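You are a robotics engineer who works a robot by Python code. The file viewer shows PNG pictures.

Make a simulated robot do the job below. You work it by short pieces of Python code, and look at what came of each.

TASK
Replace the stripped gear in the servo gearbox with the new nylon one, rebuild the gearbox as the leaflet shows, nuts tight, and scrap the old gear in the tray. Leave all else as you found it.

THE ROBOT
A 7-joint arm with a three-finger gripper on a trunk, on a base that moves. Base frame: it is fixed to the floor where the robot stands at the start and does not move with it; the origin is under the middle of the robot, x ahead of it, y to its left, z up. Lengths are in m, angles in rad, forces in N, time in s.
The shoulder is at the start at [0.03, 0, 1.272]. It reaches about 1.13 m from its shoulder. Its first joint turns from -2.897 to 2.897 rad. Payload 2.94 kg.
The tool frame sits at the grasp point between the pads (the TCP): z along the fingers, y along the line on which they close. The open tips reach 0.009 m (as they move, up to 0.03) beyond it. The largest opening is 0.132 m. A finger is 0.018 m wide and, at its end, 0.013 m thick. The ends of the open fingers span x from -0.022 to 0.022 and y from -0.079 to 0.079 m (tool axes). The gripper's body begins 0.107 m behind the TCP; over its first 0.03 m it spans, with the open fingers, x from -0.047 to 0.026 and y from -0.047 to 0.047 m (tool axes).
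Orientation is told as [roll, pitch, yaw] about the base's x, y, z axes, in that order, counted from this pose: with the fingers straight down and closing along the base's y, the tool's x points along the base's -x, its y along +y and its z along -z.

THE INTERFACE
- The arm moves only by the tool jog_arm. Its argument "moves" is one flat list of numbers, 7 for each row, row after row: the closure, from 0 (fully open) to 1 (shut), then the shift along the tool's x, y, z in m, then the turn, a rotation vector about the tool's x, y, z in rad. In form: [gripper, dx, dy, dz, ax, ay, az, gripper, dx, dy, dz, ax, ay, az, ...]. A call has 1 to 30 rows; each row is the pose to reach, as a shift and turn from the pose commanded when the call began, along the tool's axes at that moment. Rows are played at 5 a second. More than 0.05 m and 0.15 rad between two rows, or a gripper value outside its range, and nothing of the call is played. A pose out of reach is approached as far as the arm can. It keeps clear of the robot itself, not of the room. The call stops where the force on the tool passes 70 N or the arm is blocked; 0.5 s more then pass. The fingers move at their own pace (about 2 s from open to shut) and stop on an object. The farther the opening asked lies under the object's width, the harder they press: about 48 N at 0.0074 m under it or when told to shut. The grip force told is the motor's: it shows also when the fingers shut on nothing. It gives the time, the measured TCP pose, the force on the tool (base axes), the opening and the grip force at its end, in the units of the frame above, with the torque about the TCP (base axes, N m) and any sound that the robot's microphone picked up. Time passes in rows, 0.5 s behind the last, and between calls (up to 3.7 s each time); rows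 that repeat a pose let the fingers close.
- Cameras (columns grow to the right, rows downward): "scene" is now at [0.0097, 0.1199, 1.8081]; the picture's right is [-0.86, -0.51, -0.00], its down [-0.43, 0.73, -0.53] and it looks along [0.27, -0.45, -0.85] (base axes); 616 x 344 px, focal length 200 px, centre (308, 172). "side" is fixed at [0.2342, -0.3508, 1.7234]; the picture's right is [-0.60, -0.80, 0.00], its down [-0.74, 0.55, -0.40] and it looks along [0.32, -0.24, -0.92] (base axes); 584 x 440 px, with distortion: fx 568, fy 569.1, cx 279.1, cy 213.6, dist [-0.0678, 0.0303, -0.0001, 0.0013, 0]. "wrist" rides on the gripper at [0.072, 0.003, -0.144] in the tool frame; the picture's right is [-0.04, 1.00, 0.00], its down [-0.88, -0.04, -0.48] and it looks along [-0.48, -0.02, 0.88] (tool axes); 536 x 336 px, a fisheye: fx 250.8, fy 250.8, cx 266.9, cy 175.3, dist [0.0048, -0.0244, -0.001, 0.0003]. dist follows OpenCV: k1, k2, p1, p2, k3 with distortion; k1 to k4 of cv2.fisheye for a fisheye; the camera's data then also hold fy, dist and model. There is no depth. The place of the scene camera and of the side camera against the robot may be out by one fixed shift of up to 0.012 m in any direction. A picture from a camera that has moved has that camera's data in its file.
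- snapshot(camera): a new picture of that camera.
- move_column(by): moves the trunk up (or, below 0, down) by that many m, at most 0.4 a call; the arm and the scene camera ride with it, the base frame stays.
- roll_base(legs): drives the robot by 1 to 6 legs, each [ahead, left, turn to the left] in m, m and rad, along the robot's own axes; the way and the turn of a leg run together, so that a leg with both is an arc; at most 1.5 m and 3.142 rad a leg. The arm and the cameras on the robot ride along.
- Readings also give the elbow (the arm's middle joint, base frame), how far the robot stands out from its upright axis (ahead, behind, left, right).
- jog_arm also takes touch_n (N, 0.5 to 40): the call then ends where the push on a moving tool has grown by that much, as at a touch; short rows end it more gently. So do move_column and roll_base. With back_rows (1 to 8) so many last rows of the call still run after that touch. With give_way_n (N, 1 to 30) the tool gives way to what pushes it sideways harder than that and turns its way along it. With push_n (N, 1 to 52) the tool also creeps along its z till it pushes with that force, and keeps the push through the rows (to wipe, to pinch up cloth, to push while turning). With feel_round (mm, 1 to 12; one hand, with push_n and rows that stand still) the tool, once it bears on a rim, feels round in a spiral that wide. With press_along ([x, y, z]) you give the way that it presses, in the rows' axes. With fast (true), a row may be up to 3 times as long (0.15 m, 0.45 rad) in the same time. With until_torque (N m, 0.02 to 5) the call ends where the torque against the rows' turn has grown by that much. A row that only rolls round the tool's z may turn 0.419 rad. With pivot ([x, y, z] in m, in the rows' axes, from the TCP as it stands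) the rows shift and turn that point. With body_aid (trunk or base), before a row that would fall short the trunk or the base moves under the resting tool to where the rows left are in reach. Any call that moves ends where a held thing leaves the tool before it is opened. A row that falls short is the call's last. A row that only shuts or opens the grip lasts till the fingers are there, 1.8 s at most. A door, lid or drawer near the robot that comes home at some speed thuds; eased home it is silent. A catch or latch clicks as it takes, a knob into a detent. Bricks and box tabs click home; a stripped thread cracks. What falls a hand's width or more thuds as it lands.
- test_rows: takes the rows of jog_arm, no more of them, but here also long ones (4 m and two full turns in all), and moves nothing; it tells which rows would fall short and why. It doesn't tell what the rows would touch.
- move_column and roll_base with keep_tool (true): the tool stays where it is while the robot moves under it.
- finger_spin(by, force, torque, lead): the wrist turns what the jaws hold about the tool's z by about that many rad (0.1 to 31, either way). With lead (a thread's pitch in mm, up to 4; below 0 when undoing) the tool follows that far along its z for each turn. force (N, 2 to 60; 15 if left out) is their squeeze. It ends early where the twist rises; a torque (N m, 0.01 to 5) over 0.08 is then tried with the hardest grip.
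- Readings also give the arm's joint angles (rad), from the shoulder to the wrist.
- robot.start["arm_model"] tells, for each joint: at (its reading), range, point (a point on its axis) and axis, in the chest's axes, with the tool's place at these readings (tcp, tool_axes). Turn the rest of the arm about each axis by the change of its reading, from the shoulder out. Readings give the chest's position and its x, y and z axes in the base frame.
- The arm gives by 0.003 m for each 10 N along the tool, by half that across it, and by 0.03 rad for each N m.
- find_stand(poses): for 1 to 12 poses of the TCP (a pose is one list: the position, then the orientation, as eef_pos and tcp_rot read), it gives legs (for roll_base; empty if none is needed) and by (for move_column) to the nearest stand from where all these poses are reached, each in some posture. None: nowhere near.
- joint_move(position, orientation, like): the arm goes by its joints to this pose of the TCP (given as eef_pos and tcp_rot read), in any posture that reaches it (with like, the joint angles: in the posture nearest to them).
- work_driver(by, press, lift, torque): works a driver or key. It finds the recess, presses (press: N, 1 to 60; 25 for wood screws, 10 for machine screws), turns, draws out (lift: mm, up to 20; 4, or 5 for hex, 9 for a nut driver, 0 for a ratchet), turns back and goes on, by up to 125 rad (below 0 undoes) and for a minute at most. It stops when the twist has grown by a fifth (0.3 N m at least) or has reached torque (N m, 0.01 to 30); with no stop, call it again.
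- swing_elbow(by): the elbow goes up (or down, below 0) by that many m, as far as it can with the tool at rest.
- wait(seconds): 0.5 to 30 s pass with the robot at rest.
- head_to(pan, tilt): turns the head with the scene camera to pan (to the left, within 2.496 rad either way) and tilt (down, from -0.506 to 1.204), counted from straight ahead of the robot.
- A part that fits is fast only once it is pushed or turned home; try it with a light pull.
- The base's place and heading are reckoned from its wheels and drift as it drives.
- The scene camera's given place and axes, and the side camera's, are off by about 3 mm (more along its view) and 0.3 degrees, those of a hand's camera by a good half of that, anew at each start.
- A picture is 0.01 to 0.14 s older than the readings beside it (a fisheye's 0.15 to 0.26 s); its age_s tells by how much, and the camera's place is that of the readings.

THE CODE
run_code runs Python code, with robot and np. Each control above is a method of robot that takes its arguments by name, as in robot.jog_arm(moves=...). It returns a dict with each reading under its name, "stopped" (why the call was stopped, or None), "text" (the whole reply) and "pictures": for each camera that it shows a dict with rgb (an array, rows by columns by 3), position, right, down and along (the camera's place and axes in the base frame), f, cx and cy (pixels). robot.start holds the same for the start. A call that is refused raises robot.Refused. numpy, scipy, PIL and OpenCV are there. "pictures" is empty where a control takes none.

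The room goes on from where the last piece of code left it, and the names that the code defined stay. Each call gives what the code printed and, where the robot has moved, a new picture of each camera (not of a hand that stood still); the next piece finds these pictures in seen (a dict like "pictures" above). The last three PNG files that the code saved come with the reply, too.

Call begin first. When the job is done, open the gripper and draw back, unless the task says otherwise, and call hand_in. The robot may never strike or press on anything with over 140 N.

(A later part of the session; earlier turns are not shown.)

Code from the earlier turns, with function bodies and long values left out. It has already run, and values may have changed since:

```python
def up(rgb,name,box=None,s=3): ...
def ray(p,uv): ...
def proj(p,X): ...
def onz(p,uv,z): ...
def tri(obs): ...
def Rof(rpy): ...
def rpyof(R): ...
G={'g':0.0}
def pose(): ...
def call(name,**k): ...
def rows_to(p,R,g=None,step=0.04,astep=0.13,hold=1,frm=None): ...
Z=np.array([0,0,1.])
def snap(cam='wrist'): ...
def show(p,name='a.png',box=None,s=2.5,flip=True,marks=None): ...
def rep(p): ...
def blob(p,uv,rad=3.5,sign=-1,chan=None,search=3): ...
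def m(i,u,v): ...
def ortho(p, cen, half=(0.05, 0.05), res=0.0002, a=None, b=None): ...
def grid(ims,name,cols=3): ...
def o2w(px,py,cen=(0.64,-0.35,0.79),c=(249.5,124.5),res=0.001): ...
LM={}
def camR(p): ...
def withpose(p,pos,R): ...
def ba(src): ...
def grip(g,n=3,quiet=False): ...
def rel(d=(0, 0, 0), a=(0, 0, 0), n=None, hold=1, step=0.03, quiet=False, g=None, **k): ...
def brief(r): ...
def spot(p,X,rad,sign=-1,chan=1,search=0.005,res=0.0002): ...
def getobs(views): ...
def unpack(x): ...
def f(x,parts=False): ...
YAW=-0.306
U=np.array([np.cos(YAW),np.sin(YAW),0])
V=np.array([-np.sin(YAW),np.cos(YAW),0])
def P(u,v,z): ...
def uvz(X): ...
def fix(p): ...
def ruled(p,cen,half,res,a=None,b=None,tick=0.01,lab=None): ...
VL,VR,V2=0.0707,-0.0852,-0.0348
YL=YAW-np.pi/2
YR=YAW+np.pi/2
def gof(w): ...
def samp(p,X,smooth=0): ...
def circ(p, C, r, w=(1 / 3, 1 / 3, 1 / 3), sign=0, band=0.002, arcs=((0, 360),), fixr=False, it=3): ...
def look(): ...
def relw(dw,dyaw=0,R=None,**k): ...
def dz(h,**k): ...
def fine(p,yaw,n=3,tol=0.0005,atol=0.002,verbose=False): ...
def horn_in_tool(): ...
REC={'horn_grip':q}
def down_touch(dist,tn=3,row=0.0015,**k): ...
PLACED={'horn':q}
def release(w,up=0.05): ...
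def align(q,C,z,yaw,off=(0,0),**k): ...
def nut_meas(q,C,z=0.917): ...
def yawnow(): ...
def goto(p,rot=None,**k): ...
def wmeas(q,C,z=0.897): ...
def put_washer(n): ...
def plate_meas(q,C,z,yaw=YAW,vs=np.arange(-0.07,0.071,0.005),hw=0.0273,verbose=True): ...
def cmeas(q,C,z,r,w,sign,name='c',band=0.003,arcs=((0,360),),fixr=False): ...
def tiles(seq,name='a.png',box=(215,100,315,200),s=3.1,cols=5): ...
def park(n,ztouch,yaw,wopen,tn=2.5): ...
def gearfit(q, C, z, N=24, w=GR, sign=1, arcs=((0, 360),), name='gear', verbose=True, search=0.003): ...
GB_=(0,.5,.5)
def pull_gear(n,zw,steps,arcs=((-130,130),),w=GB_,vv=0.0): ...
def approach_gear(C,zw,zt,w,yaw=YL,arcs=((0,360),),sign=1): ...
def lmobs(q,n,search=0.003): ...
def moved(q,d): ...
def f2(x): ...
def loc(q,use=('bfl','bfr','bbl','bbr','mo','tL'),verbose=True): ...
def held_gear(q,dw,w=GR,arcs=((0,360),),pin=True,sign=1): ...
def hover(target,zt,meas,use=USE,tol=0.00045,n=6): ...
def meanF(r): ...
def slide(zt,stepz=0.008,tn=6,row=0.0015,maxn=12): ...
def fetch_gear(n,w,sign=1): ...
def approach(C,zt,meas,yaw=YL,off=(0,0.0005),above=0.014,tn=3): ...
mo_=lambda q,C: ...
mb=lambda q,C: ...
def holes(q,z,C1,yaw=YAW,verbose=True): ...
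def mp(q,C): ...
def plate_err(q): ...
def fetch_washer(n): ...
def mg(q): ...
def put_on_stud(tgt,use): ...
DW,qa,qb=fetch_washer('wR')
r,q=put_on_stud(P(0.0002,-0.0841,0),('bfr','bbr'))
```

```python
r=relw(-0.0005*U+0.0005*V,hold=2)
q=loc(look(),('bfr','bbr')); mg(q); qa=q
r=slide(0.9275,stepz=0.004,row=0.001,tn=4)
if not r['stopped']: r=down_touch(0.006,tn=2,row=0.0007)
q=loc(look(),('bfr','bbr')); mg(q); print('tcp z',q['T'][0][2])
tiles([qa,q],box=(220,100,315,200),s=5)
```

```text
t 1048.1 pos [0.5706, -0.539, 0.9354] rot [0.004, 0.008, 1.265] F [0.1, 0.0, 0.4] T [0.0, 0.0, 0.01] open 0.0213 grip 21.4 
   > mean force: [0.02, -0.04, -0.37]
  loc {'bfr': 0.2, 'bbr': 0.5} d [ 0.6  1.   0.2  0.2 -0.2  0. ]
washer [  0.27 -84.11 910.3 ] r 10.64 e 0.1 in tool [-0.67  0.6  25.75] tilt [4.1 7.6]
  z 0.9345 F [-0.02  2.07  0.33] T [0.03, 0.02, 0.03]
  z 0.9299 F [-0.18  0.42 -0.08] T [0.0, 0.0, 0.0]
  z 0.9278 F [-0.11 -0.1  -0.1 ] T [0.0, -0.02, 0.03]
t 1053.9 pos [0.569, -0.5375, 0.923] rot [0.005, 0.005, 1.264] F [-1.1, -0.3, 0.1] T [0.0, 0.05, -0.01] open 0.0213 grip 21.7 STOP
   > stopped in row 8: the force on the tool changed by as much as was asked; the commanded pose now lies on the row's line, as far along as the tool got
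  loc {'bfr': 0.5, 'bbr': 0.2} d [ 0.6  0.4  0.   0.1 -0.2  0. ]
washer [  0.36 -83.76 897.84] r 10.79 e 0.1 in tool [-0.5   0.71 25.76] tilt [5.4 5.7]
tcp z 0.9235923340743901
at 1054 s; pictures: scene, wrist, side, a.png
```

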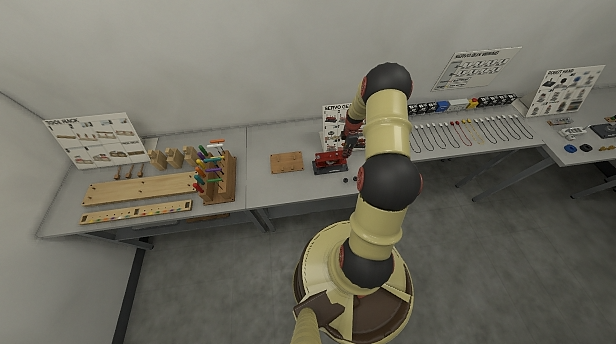

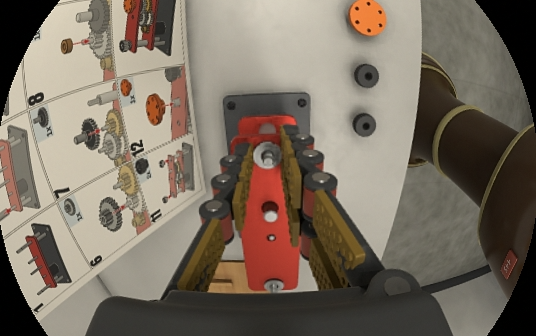

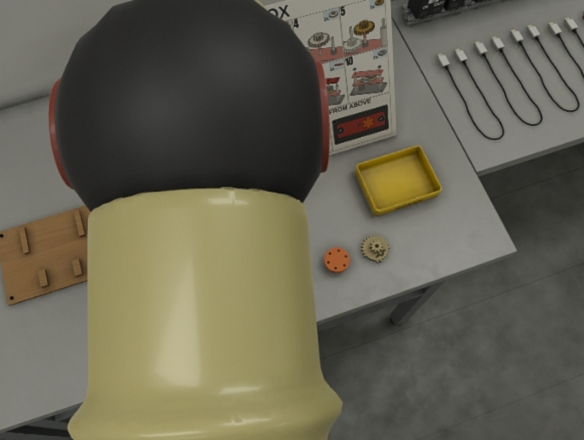

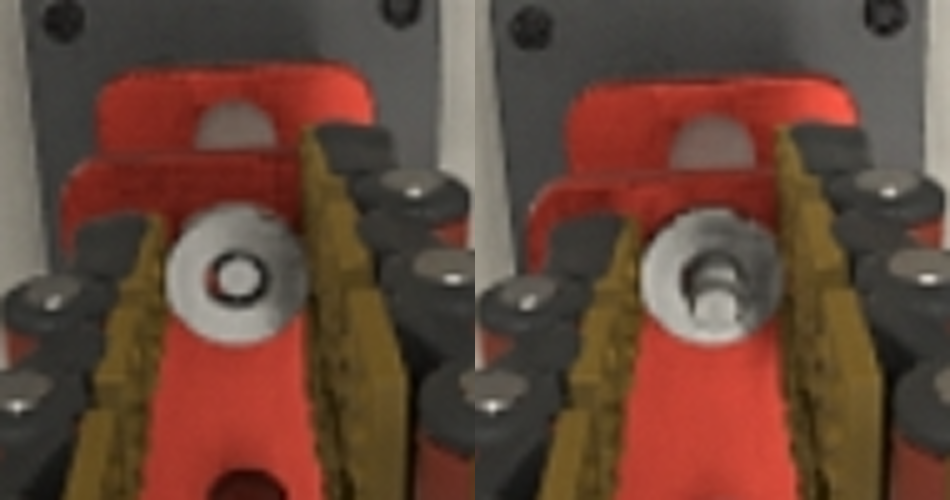

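```python
qa,qb=release(0.030,0.05); tiles([qa,qb],'b.png',box=(220,90,315,190),s=4)
def nutc(q,C,z,name='nut'):
    # far half of the top face's outline
    t,Rt=q['T']; a=np.degrees(np.arctan2(-Rt[:,0]@V,-Rt[:,0]@U))
    return cmeas(q,C,z,0.0135,None,0,name,band=0.003,arcs=((a-100,a+100),))
def fetch_nut(n):
    C=PLACED[n]['T'][0]*[1,1,0]
    goto(pose()[0]*[1,1,0]+0.975*Z,quiet=True)
    goto(C+0.975*Z,YAW,quiet=True,g=gof(0.042))
    goto(C+0.86*Z,YAW,quiet=True,hold=3)
    r,q,C=approach(C,0.814,lambda q,C:nutc(q,C,0.799),yaw=YAW,off=(0,0.0006),above=0.018)
    assert not r['stopped']
    zs=[q['T'][0][2]]
    r=grip(gof(0.031),quiet=True); zs.append(look()['T'][0][2]); r=grip(gof(0.0205))
    q=look(); zs.append(q['T'][0][2]); D=np.mean(zs)-0.799; print(zs,D); qa=q
    dz(0.02,n=4,hold=3,quiet=True); qb=look(); t,Rt=qb['T']; C=nutc(qb,t+Rt@[0,0.0006,D],t[2]-D)
    goto(pose()[0]*[1,1,0]+0.975*Z,quiet=True,step=0.03)
    return D,qa,qb,Rt.T@(C-t)
DN,qa,qb,NOFF=fetch_nut('nutR')
goto(P(0,-0.0841,0.975),YAW,quiet=True,step=0.03)
goto(P(0,-0.0841,0.96),YAW,hold=3,step=0.01)
def mg(q):
    t,Rt=q['T']; C=t+Rt@(NOFF+[0,0,0.02]); print('nut bottom',(uvz(C)*1000).round(2),'tilt',(rpyof(Rt)[:2]*1000).round(1)); return C
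q=loc(look(),('bfl','bfr','s1')); mg(q); t,Rt=q['T']; nutc(q,t+Rt@NOFF,t[2]-DN); nut_meas(q,t+Rt@NOFF,t[2]-DN)
x=loc(REC['nutR_grip'],('bfl','bfr','s1')); nutc(x,P(0,-0.084,0),0.917)
tiles([qa,qb,q],box=(220,100,315,200),s=5)
```

```text
nut [-114.43 -133.68  799.  ] r 13.64 e 0.08 in tool [-0.09  1.46 59.22] tilt [-1.8 -2.4]
nut [-113.31 -134.75  799.  ] r 13.52 e 0.11 in tool [ 0.7   1.64 33.63] tilt [-0.4  7.6]
t 1066.3 pos [0.4445, -0.55, 0.815] rot [0.001, 0.008, -0.312] F [-0.4, -0.8, -0.4] T [0.02, -0.04, -0.01] open 0.0419 grip 0.0 
   > mean force: [-0.01, 0.19, -0.59]
nut [-114.45 -135.62  799.  ] r 13.59 e 0.11 in tool [-0.47  0.48 15.66] tilt [-0.3  8.3]
  tcp [-0.1148 -0.1361  0.8147]
t 1069.1 pos [0.4448, -0.5503, 0.8155] rot [0.0, 0.004, -0.313] F [0.0, -0.5, 0.4] T [-0.02, -0.04, -0.02] open 0.0273 grip 30.5 
   > mean force: [-0.15, -0.03, -0.01]
[np.float64(0.8146658704826006), np.float64(0.8145560414474513), np.float64(0.814165909351541)] 0.015462607093864267
nut [-113.8  -134.93  819.04] r 13.37 e 0.09 in tool [-0.36  0.58 15.46] tilt [-1.3  5.1]
t 1075.3 pos [0.5687, -0.5353, 0.9593] rot [-0.004, -0.003, -0.303] F [-0.1, -0.4, 0.3] T [0.03, 0.01, 0.03] open 0.0273 grip 30.5 
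   > mean force: [0.22, -0.17, -0.2]
  loc {'bfl': 0.4, 'bfr': 0.9, 's1': 0.3} d [ 1.1  0.  -0.1  0.1 -0.1 -0.2]
nut bottom [  0.64 -83.23 924.2 ] tilt [-2.8 -3.2]
nut [  0.23 -83.09 944.2 ] r 13.75 e 0.13 in tool [-0.02  0.66 15.46] tilt [-2.8 -3.2]
nut [  0.9911 -82.8612 944.1989] 4.73 0.17 in tool [-0.7774  0.8874 15.4627] tilt [-2.8429 -3.2421]
  loc {'bfl': 0.4, 'bfr': 2.0, 's1': 1.1} d [ 0.4 -0.3 -0.   0.4  0.2 -0.3]
nut [  0.15 -84.52 917.  ] r 13.82 e 0.12 in tool [ 0.9   0.62 15.05] tilt [-1.5  1.9]
at 1075 s; pictures: scene, wrist, side, b.png, a.png
```

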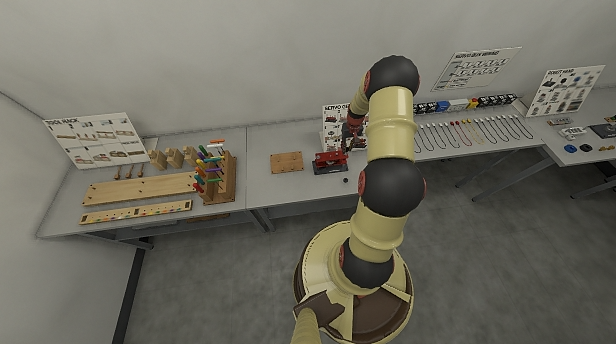

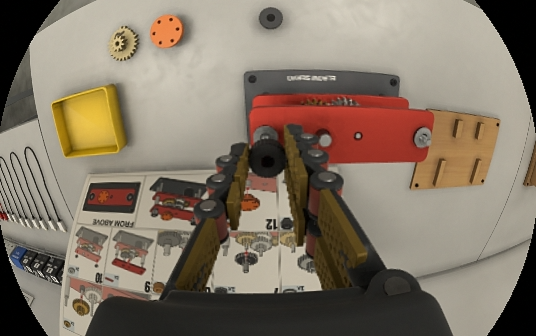

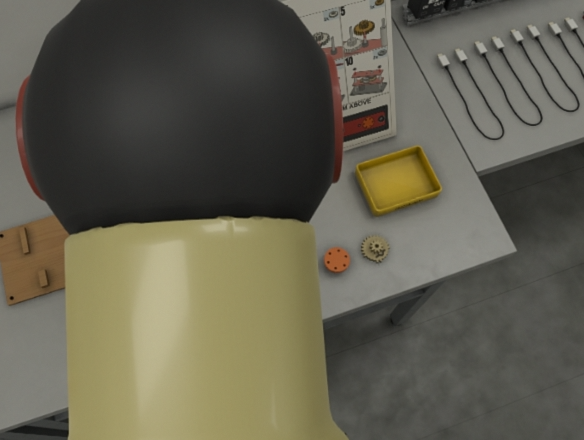

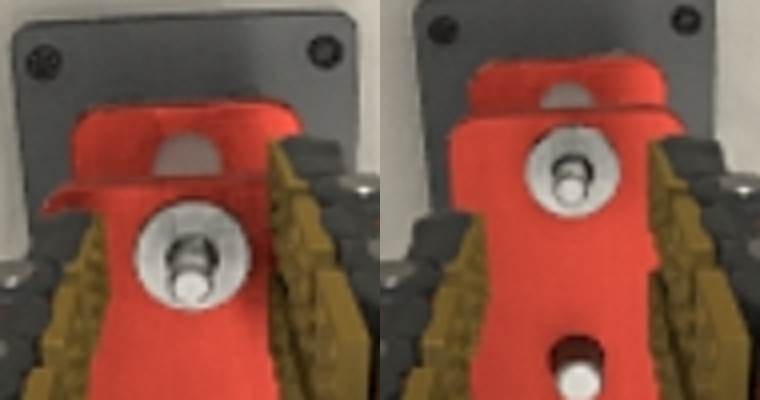

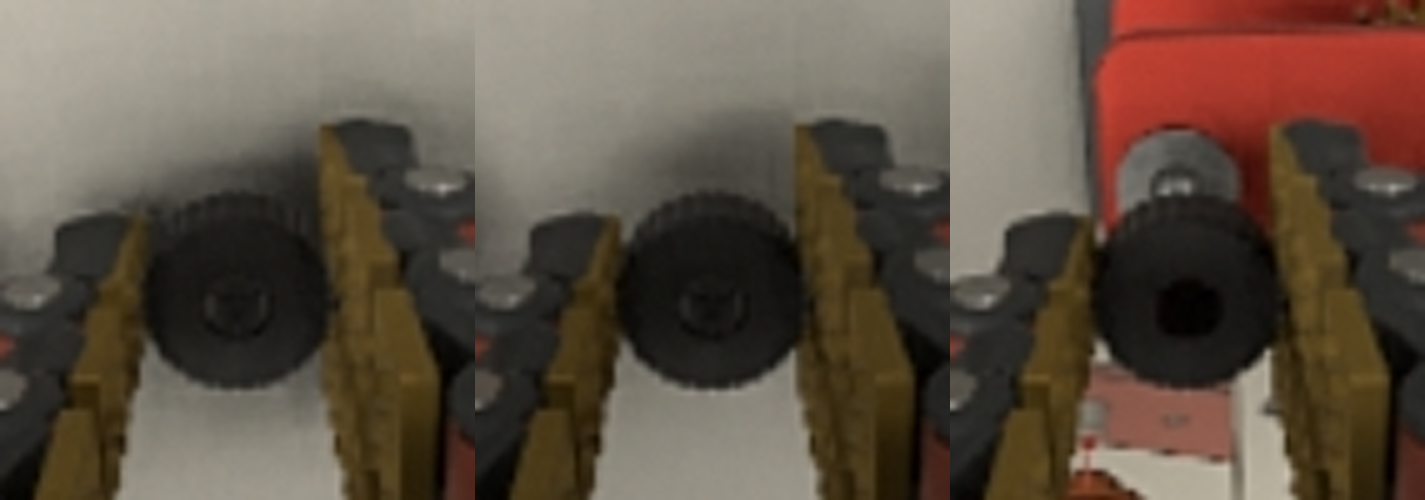

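```python
USE4=('bfl','bfr','s1')
q,C=hover(P(0.00015,-0.0843,0),0.9114+0.02+DN+0.002,mg,USE4)
r=rel((0,0,0.016),n=16,hold=0,touch_n=4)
q=loc(look(),USE4); mg(q); r=call('wait',seconds=0.6); brief(r)
```

```text
nut bottom [  0.64 -83.23 924.2 ] tilt [-2.9 -3.2]
   -> err U,V,z [ -0.49  -1.07 -10.79]
nut bottom [  0.46 -84.67 913.79] tilt [-4.3 -3.4]
   -> err U,V,z [-0.31  0.37 -0.38]
nut bottom [ -0.33 -84.   913.98] tilt [-4.1 -3.3]
   -> err U,V,z [ 0.48 -0.3  -0.58]
nut bottom [ -0.36 -83.91 913.96] tilt [-4.1 -3.2]
   -> err U,V,z [ 0.51 -0.39 -0.56]
nut bottom [  0.34 -84.29 913.61] tilt [-4.2 -3.1]
   -> err U,V,z [-0.19 -0.01 -0.21]
t 1082.0 pos [0.5684, -0.5372, 0.9371] rot [0.0, -0.002, -0.305] F [-1.7, -1.5, -0.6] T [-0.07, 0.02, -0.02] open 0.0273 grip 30.3 STOP
   > stopped in row 13: the force on the tool changed by as much as was asked; the commanded pose now lies on the row's line, as far along as the tool got
  loc {'bfl': 0.5, 'bfr': 0.6, 's1': 0.6} d [ 0.9  0.5  0.5  0.4  0.1 -0.2]
nut bottom [  0.73 -84.39 901.22] tilt [ 0.8 -0.8]
t 1082.7 pos [0.5685, -0.5372, 0.9371] rot [0.002, -0.001, -0.306] F [-2.6, -1.4, -0.3] T [0.02, 0.0, -0.03] open 0.0273 grip 30.5 
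   > mean force: [-2.27, -1.82, -0.32]
at 1083 s; pictures: scene, wrist, side
```

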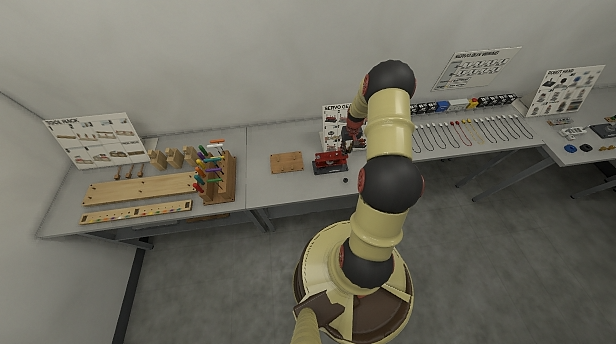

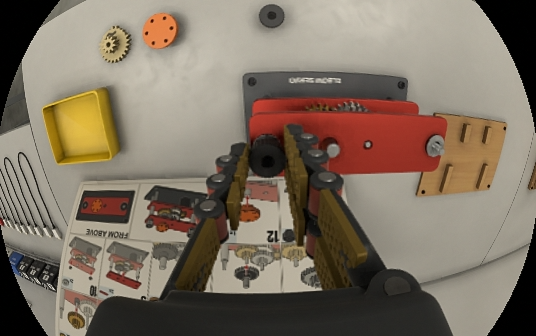

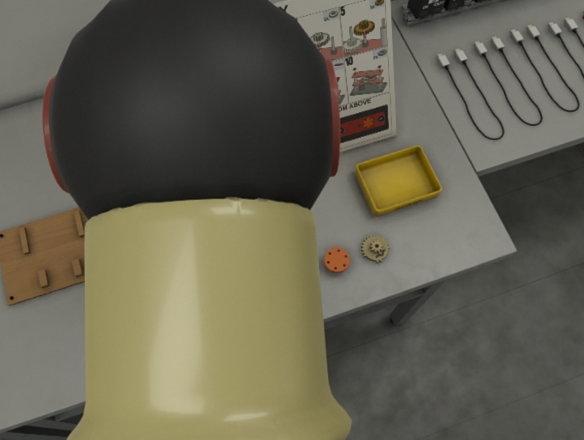

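```python
r=relw([-0.0003,-0.0002,0],hold=2)
def twist(a,n,**k):
    rows=[[G['g'],0,0,0,0,0,a*i/n] for i in range(1,n+1)]+[[G['g'],0,0,0,0,0,a]]*2
    r=call('jog_arm',moves=[float(x) for row in rows for x in row],**k); brief(r); return r
r=twist(2.4,16,push_n=4,until_torque=0.2)
print(r['joint angles'])
r=dz(0.0025,n=3,hold=3)
r=dz(-0.0015,n=2,hold=3)
```

```text
t 1083.3 pos [0.5684, -0.5373, 0.9371] rot [0.003, 0.0, -0.306] F [-1.1, 0.4, 0.3] T [-0.01, -0.01, -0.05] open 0.0273 grip 30.7 
   > mean force: [-1.55, -0.55, -0.42]
t 1087.1 pos [0.5699, -0.537, 0.9376] rot [0.002, 0.006, -2.705] F [0.7, 1.6, 3.9] T [-0.02, -0.01, 0.04] open 0.0273 grip 30.1 
   > mean force: [0.63, 2.02, 4.47]
[0.565, 0.539, 0.637, 1.389, 0.009, 0.567, 2.128]
t 1088.4 pos [0.5698, -0.537, 0.9376] rot [0.001, 0.007, -2.705] F [2.8, 0.5, -3.8] T [0.0, -0.08, 0.0] open 0.0273 grip 30.3 
   > mean force: [2.45, 1.25, -2.71]
t 1089.5 pos [0.5698, -0.537, 0.9376] rot [0.001, 0.007, -2.705] F [1.9, 1.0, -1.2] T [-0.01, -0.06, 0.01] open 0.0273 grip 29.9 
   > mean force: [2.5, 1.0, -0.95]
at 1090 s; pictures: scene, wrist, side
```

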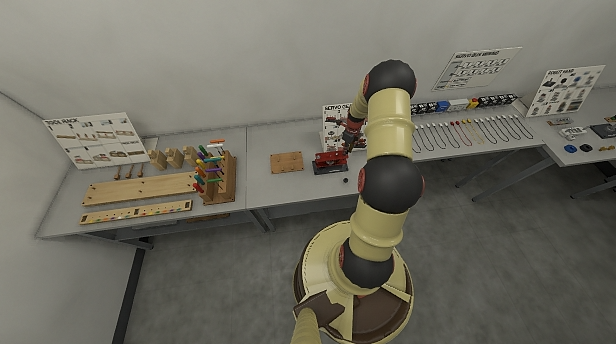

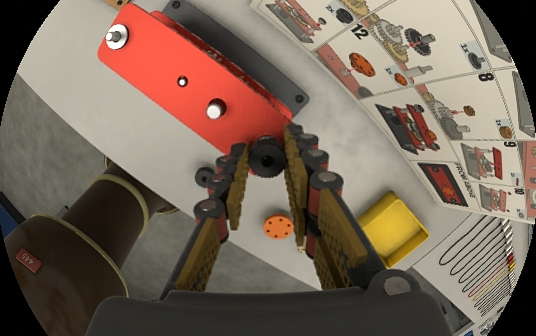

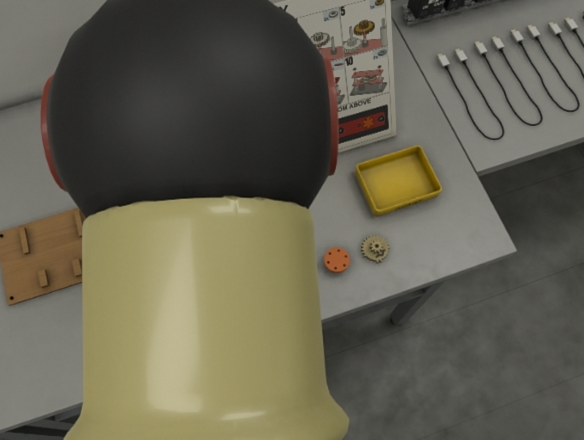

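```python
def recentre(vv,z,yaw=YAW,use=USE4):
    grip(gof(0.040),quiet=True)
    goto(P(0,vv,z),yaw,hold=3,quiet=True)
    for i in range(3):
        q=loc(look(),use,verbose=False); t,Rt=q['T']; e=Rt.T@(P(0.0002,vv,z)-t)-[0,0.0003,0]; print('  off',(e*1000).round(2),(rpyof(Rt)[:2]*1000).round(1))
        if np.abs(e).max()<0.0008: break
        rel(e*0.6,hold=2,quiet=True)
    return q
q=recentre(-0.0843,0.936)
r=call('finger_spin',by=25,force=15,lead=1.25); brief(r)
q=look(); show(q,'a.png',(190,70,350,230),4,flip=False)
```

```text
off [ 0.78 -0.09 -0.78] [ 0.5 -2.9]
t 1156.3 pos [0.5692, -0.5366, 0.9319] rot [0.008, -0.003, -3.115] F [0.1, 0.1, -0.4] T [0.02, -0.01, 0.03] open 0.0403 grip 0.1 
   > mean force: [-0.09, 0.81, -0.15]
   > fingers rolled: 18.5
   > strokes: 7
at 1156 s; pictures: scene, wrist, side, a.png
```

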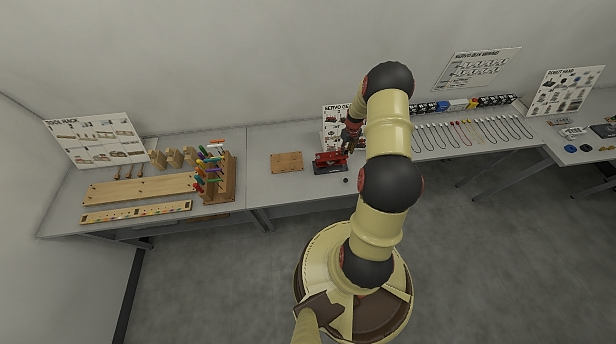

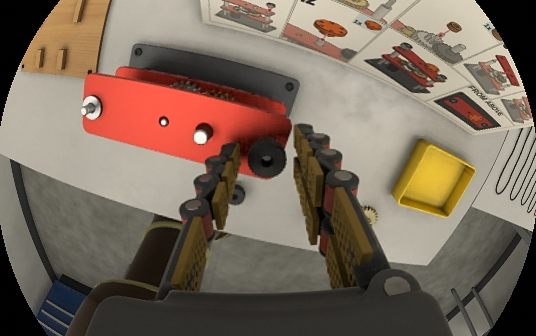

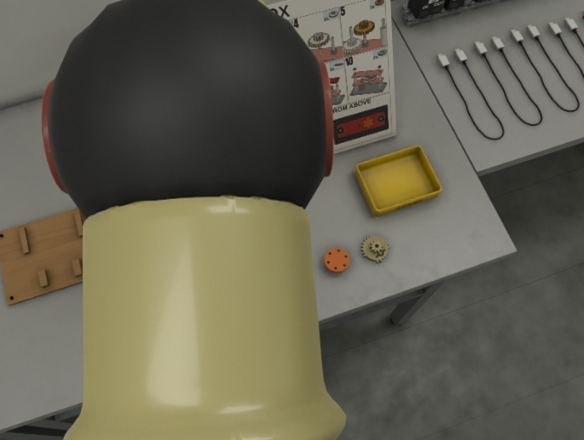

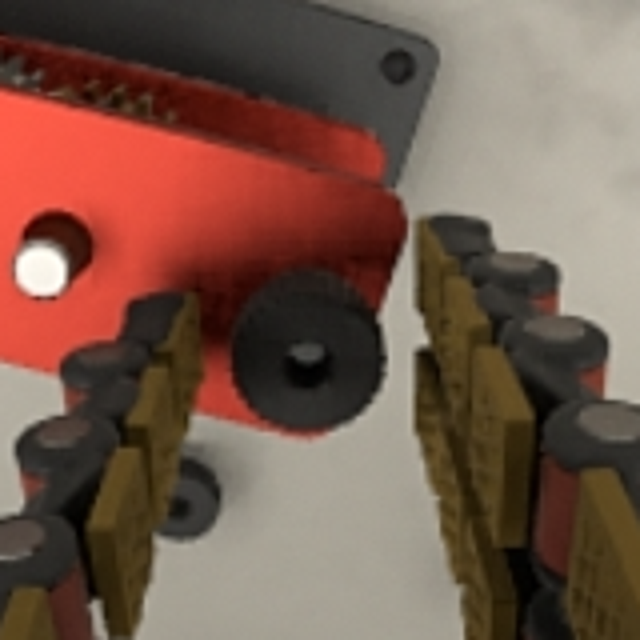

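```python
q=recentre(-0.0843,0.9325)
nutc(q,P(0,-0.0843,0),0.917)
r=call('finger_spin',by=12,force=15,lead=1.25); brief(r)
q=look(); show(q,'a.png',(190,70,350,230),4,flip=False)
```

```text
off [ 1.42 -1.74 -0.17] [ 5.4 -0.1]
  off [ 0.59 -0.47 -0.07] [4.9 0. ]
nut [  0.76 -84.62 917.  ] r 13.5 e 0.14 in tool [ 0.03 -0.57 15.43] tilt [4.9 0. ]
t 1204.8 pos [0.571, -0.5361, 0.9323] rot [0.0, 0.005, 0.514] F [-0.8, -0.4, 0.1] T [0.01, 0.01, -0.03] open 0.0404 grip 0.0 STOP
   > mean force: [-0.7, -0.68, -0.43]
   > fingers rolled: 4.398
   > strokes: 6
   > stopped: it turns too hard, or the strokes slip, at about 0.37 N m
at 1205 s; pictures: scene, wrist, side, a.png
```

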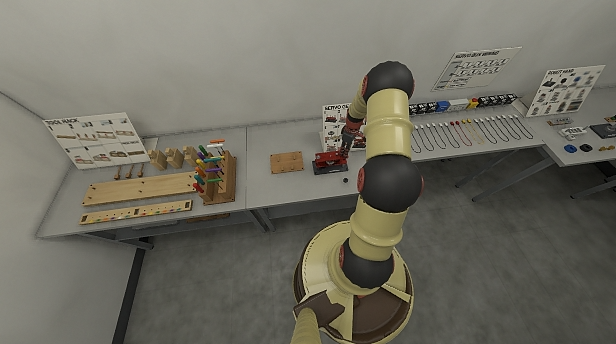

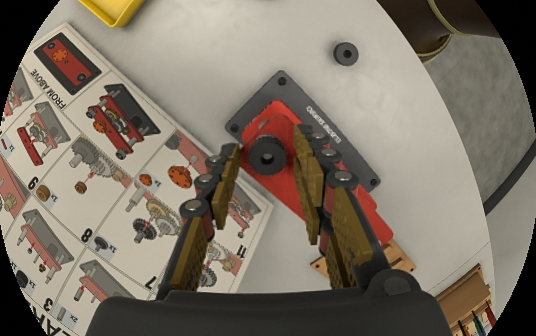

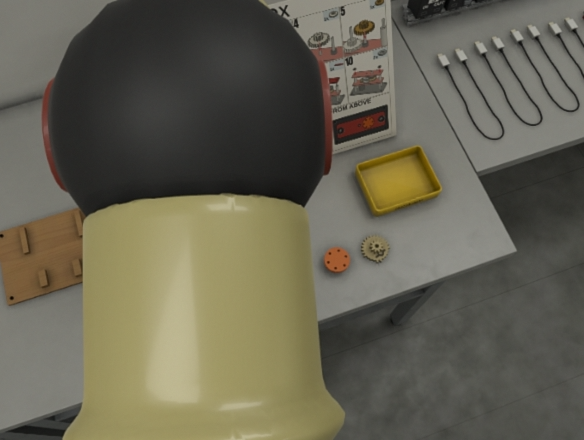

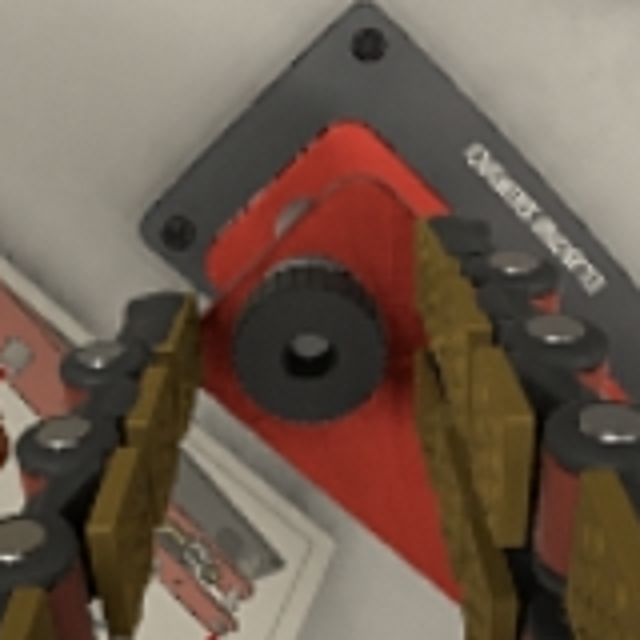

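```python
dz(0.04,n=3,quiet=True)
DN,qa,qb,NOFF=fetch_nut('nutL')
goto(P(0,0.0706,0.975),YAW,quiet=True,step=0.03)
goto(P(0,0.0706,0.96),YAW,hold=3,step=0.01)
x=loc(REC['nutL_grip'],USE4); nutc(x,P(0,0.0706,0),0.917)
q=loc(look(),USE4); mg(q)
q,C=hover(P(0.0001,0.0706,0),0.9114+0.02+DN+0.002,mg,USE4)
r=rel((0,0,0.016),n=16,hold=0,touch_n=4)
q=loc(look(),USE4); mg(q); r=call('wait',seconds=0.6); brief(r)
```

```text
nut [-115.99  -76.47  799.  ] r 13.71 e 0.13 in tool [ 3.    1.39 60.38] tilt [ 0.5 -3.3]
nut [-116.34  -75.16  799.  ] r 13.54 e 0.07 in tool [-3.14  1.13 33.11] tilt [-7.6  1.2]
t 1213.8 pos [0.4608, -0.4925, 0.8149] rot [-0.006, 0.006, -0.308] F [-0.3, -0.4, 1.0] T [0.02, -0.04, -0.01] open 0.0419 grip 0.1 
   > mean force: [0.12, -0.26, -0.17]
nut [-115.55  -76.41  799.  ] r 13.56 e 0.1 in tool [-1.24  0.37 16.03] tilt [-5.9  4.9]
  tcp [-0.1167 -0.0767  0.815 ]
nut [-115.55  -76.98  799.  ] r 13.44 e 0.11 in tool [-0.89  0.11 15.19] tilt [-5.9  4.9]
  tcp [-0.1164 -0.077   0.8142]
t 1217.5 pos [0.4605, -0.4931, 0.815] rot [-0.003, 0.008, -0.306] F [-0.5, 0.0, 0.4] T [-0.01, 0.02, -0.01] open 0.0273 grip 30.0 
   > mean force: [-0.2, 0.07, 0.39]
[np.float64(0.8141931985668815), np.float64(0.8144348449777958), np.float64(0.8147264726632262)] 0.015451505402634402
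nut [-116.26  -75.23  819.04] r 13.77 e 0.14 in tool [-0.17  0.73 15.45] tilt [-3.1  8.1]
t 1223.8 pos [0.6179, -0.3896, 0.9599] rot [0.002, -0.004, -0.305] F [0.0, 0.2, -0.4] T [0.01, -0.02, -0.04] open 0.0273 grip 30.3 
   > mean force: [0.05, -0.51, -0.44]
  loc {'bfl': 0.6, 'bfr': 0.7, 's1': 1.1} d [ 0.8 -0.4  0.5 -0.   0.2  0.1]
nut [  0.29  71.59 917.  ] r 14.13 e 0.24 in tool [-0.04  1.23 14.32] tilt [-4.1 -4.6]
  loc {'bfl': 0.9, 'bfr': 0.8, 's1': 0.5} d [-0.4  0.1  0.2  0.2  0.3 -0.1]
nut bottom [  2.39  70.52 924.8 ] tilt [ 1.5 -4.4]
nut bottom [  2.4   70.52 924.79] tilt [ 1.5 -4.4]
   -> err U,V,z [ -2.3    0.08 -11.39]
nut bottom [ -0.72  71.18 912.84] tilt [ 1.3 -3.8]
   -> err U,V,z [ 0.82 -0.58  0.56]
nut bottom [ -0.52  71.13 913.03] tilt [ 1.3 -4. ]
   -> err U,V,z [ 0.62 -0.53  0.37]
nut bottom [ -0.48  70.25 913.71] tilt [ 1.3 -4. ]
   -> err U,V,z [ 0.58  0.35 -0.31]
nut bottom [  0.88  70.21 914.5 ] tilt [ 1.5 -4. ]
   -> err U,V,z [-0.78  0.39 -1.1 ]
nut bottom [  0.26  70.14 913.84] tilt [ 0.8 -3.7]
   -> err U,V,z [-0.16  0.46 -0.43]
nut bottom [  0.75  71.12 913.94] tilt [ 1.  -3.2]
   -> err U,V,z [-0.65 -0.52 -0.53]
t 1232.2 pos [0.6153, -0.387, 0.9373] rot [0.0, 0.001, -0.309] F [-1.2, 0.7, -0.2] T [0.04, 0.09, -0.02] open 0.0273 grip 30.3 STOP
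   > stopped in row 13: the force on the tool changed by as much as was asked; the commanded pose now lies on the row's line, as far along as the tool got
  loc {'bfl': 0.6, 'bfr': 0.4, 's1': 0.7} d [ 0.7 -1.2  0.4 -0.   0.1  0.2]
nut bottom [ -0.18  70.89 901.91] tilt [-0.5  0.8]
t 1232.8 pos [0.6154, -0.3869, 0.9373] rot [-0.002, 0.001, -0.309] F [-2.7, -1.5, 0.2] T [-0.02, 0.11, 0.0] open 0.0273 grip 30.3 
   > mean force: [-2.89, -0.29, -0.51]
at 1233 s; pictures: scene, wrist, side
```

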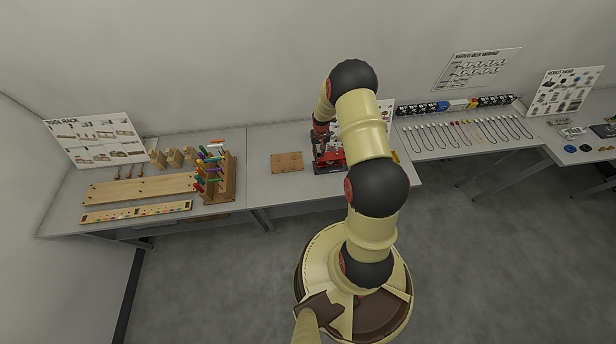

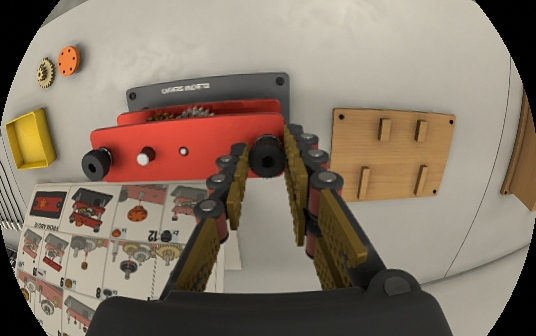

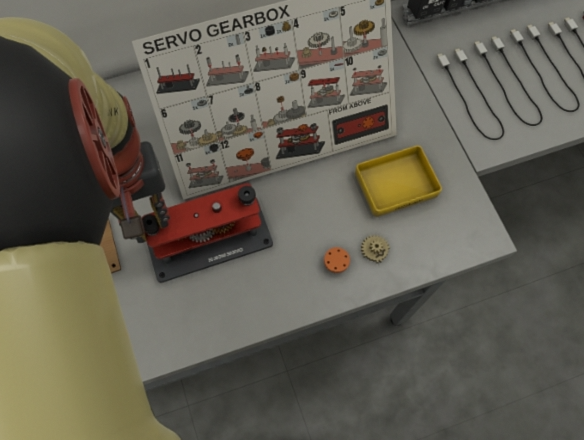

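```python
r=relw([-0.0004,0,0],hold=2)
r=twist(2.4,16,push_n=4,until_torque=0.2)
r=dz(0.003,n=3,hold=3); pull=meanF(r)[2]
r=dz(-0.002,n=2,hold=3)
if pull<-2:
    q=recentre(0.0706,0.936)
    r=call('finger_spin',by=18,force=15,lead=1.25); brief(r)
    q=look(); show(q,'a.png',(190,70,350,230),4,flip=False)
```

```text
t 1233.4 pos [0.6154, -0.387, 0.9373] rot [-0.002, 0.001, -0.309] F [-3.8, 1.1, 0.1] T [-0.02, 0.1, 0.01] open 0.0273 grip 30.6 
   > mean force: [-3.61, 0.76, -0.1]
t 1237.2 pos [0.6167, -0.387, 0.9379] rot [0.001, -0.006, -2.704] F [-0.2, 2.3, 3.7] T [0.12, -0.01, 0.04] open 0.0273 grip 30.1 
   > mean force: [-1.28, 2.44, 4.06]
t 1238.5 pos [0.6167, -0.387, 0.9379] rot [0.001, -0.004, -2.704] F [3.5, 2.3, -3.8] T [0.12, -0.06, 0.05] open 0.0273 grip 30.2 
   > mean force: [3.25, 1.67, -3.96]
t 1239.6 pos [0.6166, -0.387, 0.9379] rot [0.0, -0.001, -2.703] F [1.6, 2.2, 0.9] T [0.05, -0.05, 0.05] open 0.0273 grip 30.9 
   > mean force: [2.6, 1.82, 0.49]
  off [-0.38 -1.85  0.97] [-0.3 -1.3]
  off [-0.25 -0.51 -0.14] [-0.5 -1.4]
t 1306.7 pos [0.6174, -0.3892, 0.9323] rot [-0.013, -0.003, -2.62] F [0.4, 0.0, 0.1] T [-0.02, 0.01, -0.03] open 0.0394 grip 0.0 
   > mean force: [-0.26, 0.09, -0.41]
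   > fingers rolled: 17.994
   > strokes: 7
at 1307 s; pictures: scene, wrist, side, a.png
```

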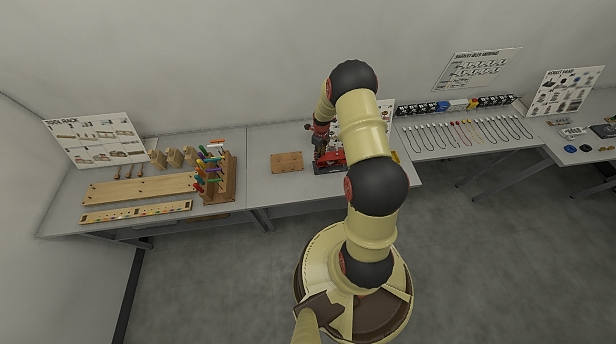

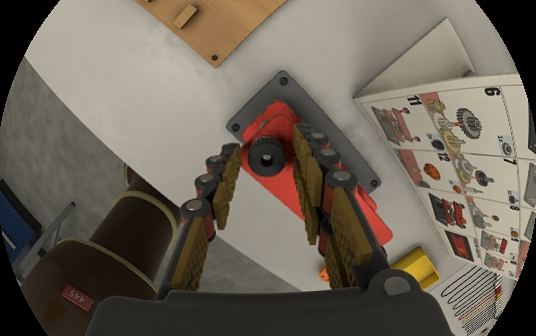

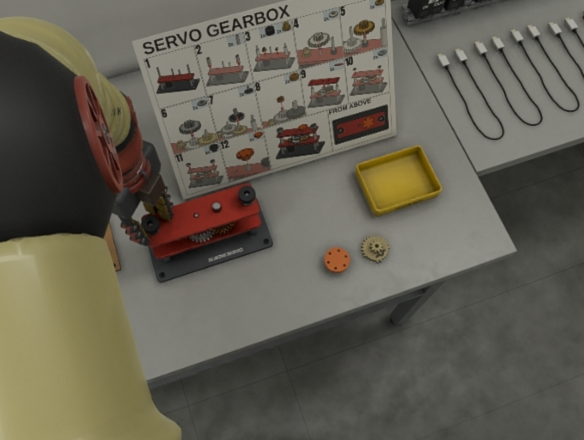

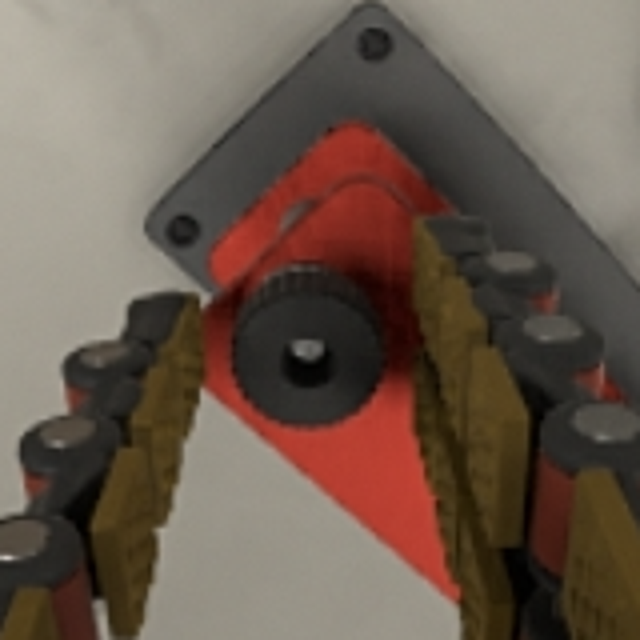

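```python
q=recentre(0.0706,0.9325)
rel((0,0,0),(0,0,-2.4),n=8,hold=2,quiet=True)
r=grip(gof(0.031),quiet=True); r=grip(1.0)
tot=0
for i in range(12):
    r=call('jog_arm',moves=[1,0,0,0.00004,0,0,0.2, 1,0,0,0.00008,0,0,0.4, 1,0,0,0.00008,0,0,0.4, 1,0,0,0.00008,0,0,0.4],until_torque=0.2); tot+=0.4
    print(round(tot,1),r['tcp_rot'][2],r['eef_pos'][2],meanF(r),r['ft_torque'],r['stopped'],[l for l in r['text'].split('\n') if 'heard' in l])
    if r['stopped'] or r['ft_torque'][2]>0.25: break
```

```text
off [-0.85 -1.22  1.14] [-1.7  0.8]
  off [-0.9  -0.28  0.59] [-0.6  0.6]
  off [-0.82 -0.25  0.72] [-0.6  0.5]
t 1319.3 pos [0.6172, -0.3862, 0.9313] rot [-0.003, 0.003, 2.099] F [1.8, 0.8, 0.3] T [0.01, -0.01, 0.01] open 0.0268 grip 47.6 
   > mean force: [0.61, 0.33, -0.09]
0.4 1.694 0.9313 [ 2.79 -1.13 -0.16] [-0.03, 0.01, 0.03] None []
0.8 1.294 0.9312 [ 2.47 -0.92  0.04] [-0.01, 0.0, 0.0] None []
1.2 0.892 0.9311 [ 0.72 -0.26  0.17] [-0.06, -0.1, -0.03] None []
1.6 0.493 0.9322 [-0.49  0.96  1.22] [-0.01, -0.05, 0.01] None []
2.0 0.092 0.9321 [ 0.74 -0.46  2.01] [-0.03, -0.02, -0.01] None []
2.4 -0.309 0.9321 [-0.18  0.11  2.51] [0.01, -0.05, -0.01] None []
2.8 -0.702 0.9306 [-0.96  0.07  2.11] [-0.03, 0.0, 0.02] None []
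3.2 -1.101 0.9305 [-0.89  0.12  2.82] [0.02, -0.04, 0.06] None []
3.6 -1.505 0.9304 [-1.2   0.65  2.17] [-0.06, -0.02, 0.04] None []
4.0 -1.905 0.9304 [ 1.24  2.68 -0.3 ] [0.0, 0.02, 0.15] None []
4.4 -2.302 0.9316 [1.09 3.1  1.11] [-0.08, -0.02, 0.19] None []
4.8 -2.7 0.9316 [1.67 2.85 0.31] [-0.01, 0.01, 0.17] None []
at 1330 s; pictures: scene, wrist, side
```

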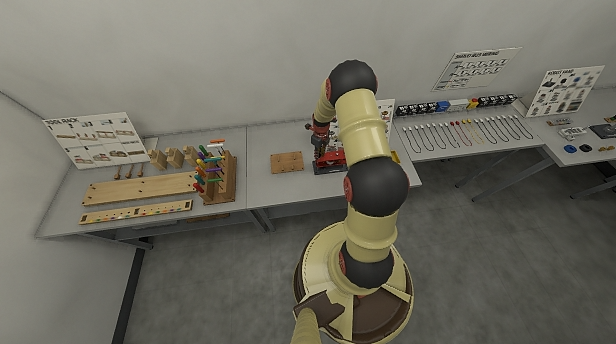

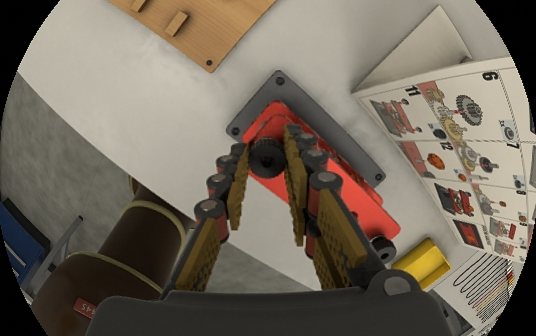

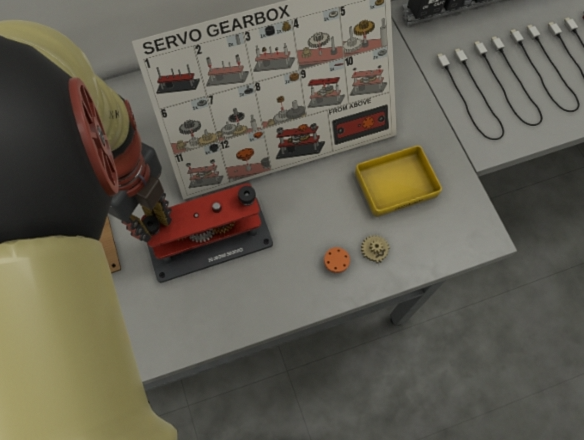

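```python
q=recentre(0.0706,0.9318)
r=grip(gof(0.031),quiet=True); r=grip(1.0)
def snug(nmax=14,da=0.12,lim=0.33):
    tot=0
    for i in range(nmax):
        r=call('jog_arm',moves=[1,0,0,0,0,0,da/4, 1,0,0,0,0,0,da/2, 1,0,0,0,0,0,da*.75, 1,0,0,0,0,0,da, 1,0,0,0,0,0,da],until_torque=0.33 if i==0 else 0.2); tot+=da
        print(round(tot,2),r['tcp_rot'][2],r['eef_pos'][2],r['force'],r['ft_torque'],r['stopped'],[l for l in r['text'].split('\n') if 'heard' in l])
        if r['stopped'] or r['ft_torque'][2]>lim: break
    return r
r=snug()
```

```text
off [ 1.03 -1.71  0.45] [-0.3 -2.9]
  off [-0.16 -0.77 -0.38] [ 0.  -2.8]
t 1339.7 pos [0.6161, -0.3878, 0.9325] rot [-0.001, 0.0, -0.314] F [-0.5, 1.1, 0.5] T [-0.06, -0.03, 0.0] open 0.0267 grip 48.0 
   > mean force: [0.26, 0.37, -0.02]
0.12 -0.424 0.9325 [-0.8, 0.4, 2.9] [-0.03, 0.0, 0.25] None []
0.24 -0.542 0.9325 [-1.4, -3.3, -0.1] [-0.04, -0.08, 0.16] None []
0.36 -0.661 0.9325 [-1.1, -4.3, 1.2] [-0.06, -0.01, 0.21] None []
0.48 -0.784 0.9325 [-2.5, -0.3, 1.5] [-0.04, -0.06, 0.26] None []
0.6 -0.897 0.9324 [-2.7, -2.7, 3.0] [-0.04, -0.03, 0.26] None []
0.72 -1.025 0.9324 [-0.8, -3.6, 1.9] [-0.06, -0.03, 0.23] None []
0.84 -1.143 0.9324 [0.1, -3.5, 2.2] [-0.02, 0.0, 0.21] None []
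0.96 -1.262 0.9323 [-2.3, -3.3, 2.8] [-0.06, -0.09, 0.28] None []
1.08 -1.382 0.9322 [-1.8, -2.8, 1.9] [-0.03, 0.11, 0.26] None []
1.2 -1.504 0.9322 [-0.2, -3.6, 1.9] [-0.03, -0.06, 0.19] None []
1.32 -1.526 0.9322 [-0.4, 0.7, 0.0] [0.02, -0.06, -0.17] stopped in row 3: the torque grew by the amount asked; the commanded pose is now the measured one []
at 1356 s; pictures: scene, wrist, side
```

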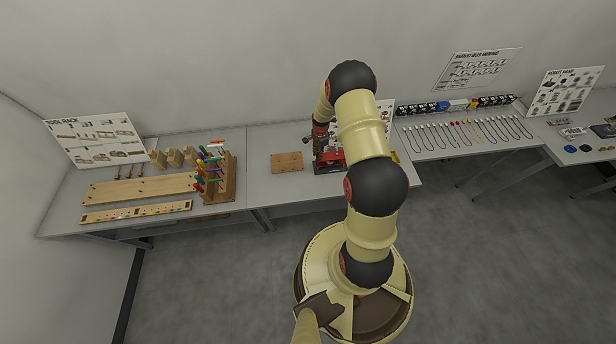

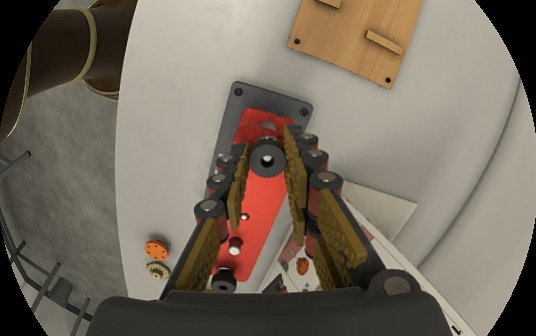

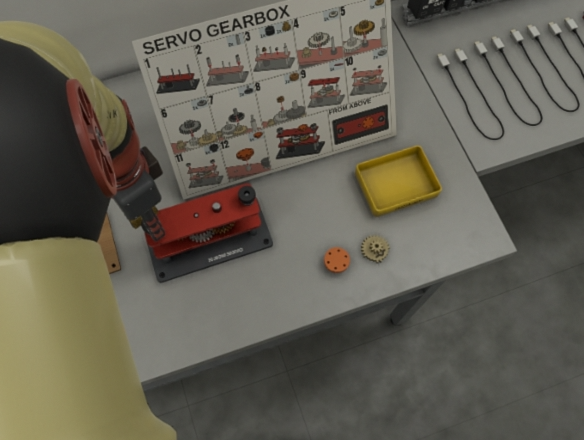

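```python
def nudge(nmax=10,da=0.007,lim=0.36):
    for i in range(nmax):
        r=call('jog_arm',moves=[1,0,0,0,0,0,da]*3)
        print('  ',r['tcp_rot'][2],r['joint angles'][6],r['ft_torque'],[l for l in r['text'].split('\n') if 'heard' in l])
        if r['ft_torque'][2]>lim: break
    return r
r=nudge()
r=grip(gof(0.040))
dz(0.045,n=3,quiet=True)
goto(P(0,-0.0843,0.975),YAW,quiet=True)
goto(P(0,-0.0843,0.95),YAW,quiet=True)
q=recentre(-0.0843,0.9318)
r=grip(gof(0.031),quiet=True); r=grip(1.0)
r=nudge(nmax=8,da=0.008)
```

```text
-1.524 1.234 [-0.03, -0.04, 0.03] []
   -1.528 1.236 [-0.07, -0.07, 0.19] []
   -1.532 1.239 [0.03, -0.02, 0.1] []
   -1.536 1.244 [-0.06, -0.05, 0.23] []
   -1.549 1.257 [-0.02, -0.02, 0.24] []
   -1.552 1.26 [0.01, -0.03, 0.15] []
   -1.558 1.265 [0.0, -0.09, 0.24] []
   -1.571 1.276 [0.0, -0.09, 0.19] []
   -1.575 1.276 [-0.02, -0.06, 0.1] []
   -1.58 1.279 [-0.06, -0.02, 0.21] []
t 1364.6 pos [0.6163, -0.3875, 0.9325] rot [-0.003, -0.004, -1.588] F [-0.4, 0.7, -1.0] T [0.0, 0.0, 0.02] open 0.0403 grip 0.2 
   > mean force: [-0.13, 0.11, -0.22]
  off [ 0.57 -1.22  0.45] [ 2.5 -0.6]
  off [-0.62 -0.09  0.37] [ 3.1 -0.6]
t 1374.3 pos [0.568, -0.5365, 0.9314] rot [-0.005, 0.004, -0.307] F [-1.9, -3.0, -0.7] T [-0.07, 0.03, 0.02] open 0.0268 grip 47.8 
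   > mean force: [-1.33, -2.18, 0.01]
   -0.31 -0.25 [-0.13, 0.16, 0.06] []
   -0.319 -0.237 [-0.13, 0.02, 0.11] []
   -0.321 -0.234 [-0.23, 0.06, 0.09] []
   -0.33 -0.225 [-0.26, 0.12, 0.13] []
   -0.341 -0.216 [-0.19, 0.18, 0.16] []
   -0.348 -0.208 [-0.12, 0.02, 0.14] []
   -0.355 -0.202 [-0.29, 0.08, 0.12] []
   -0.363 -0.192 [-0.27, 0.16, 0.13] []
at 1380 s; pictures: scene, wrist, side
```

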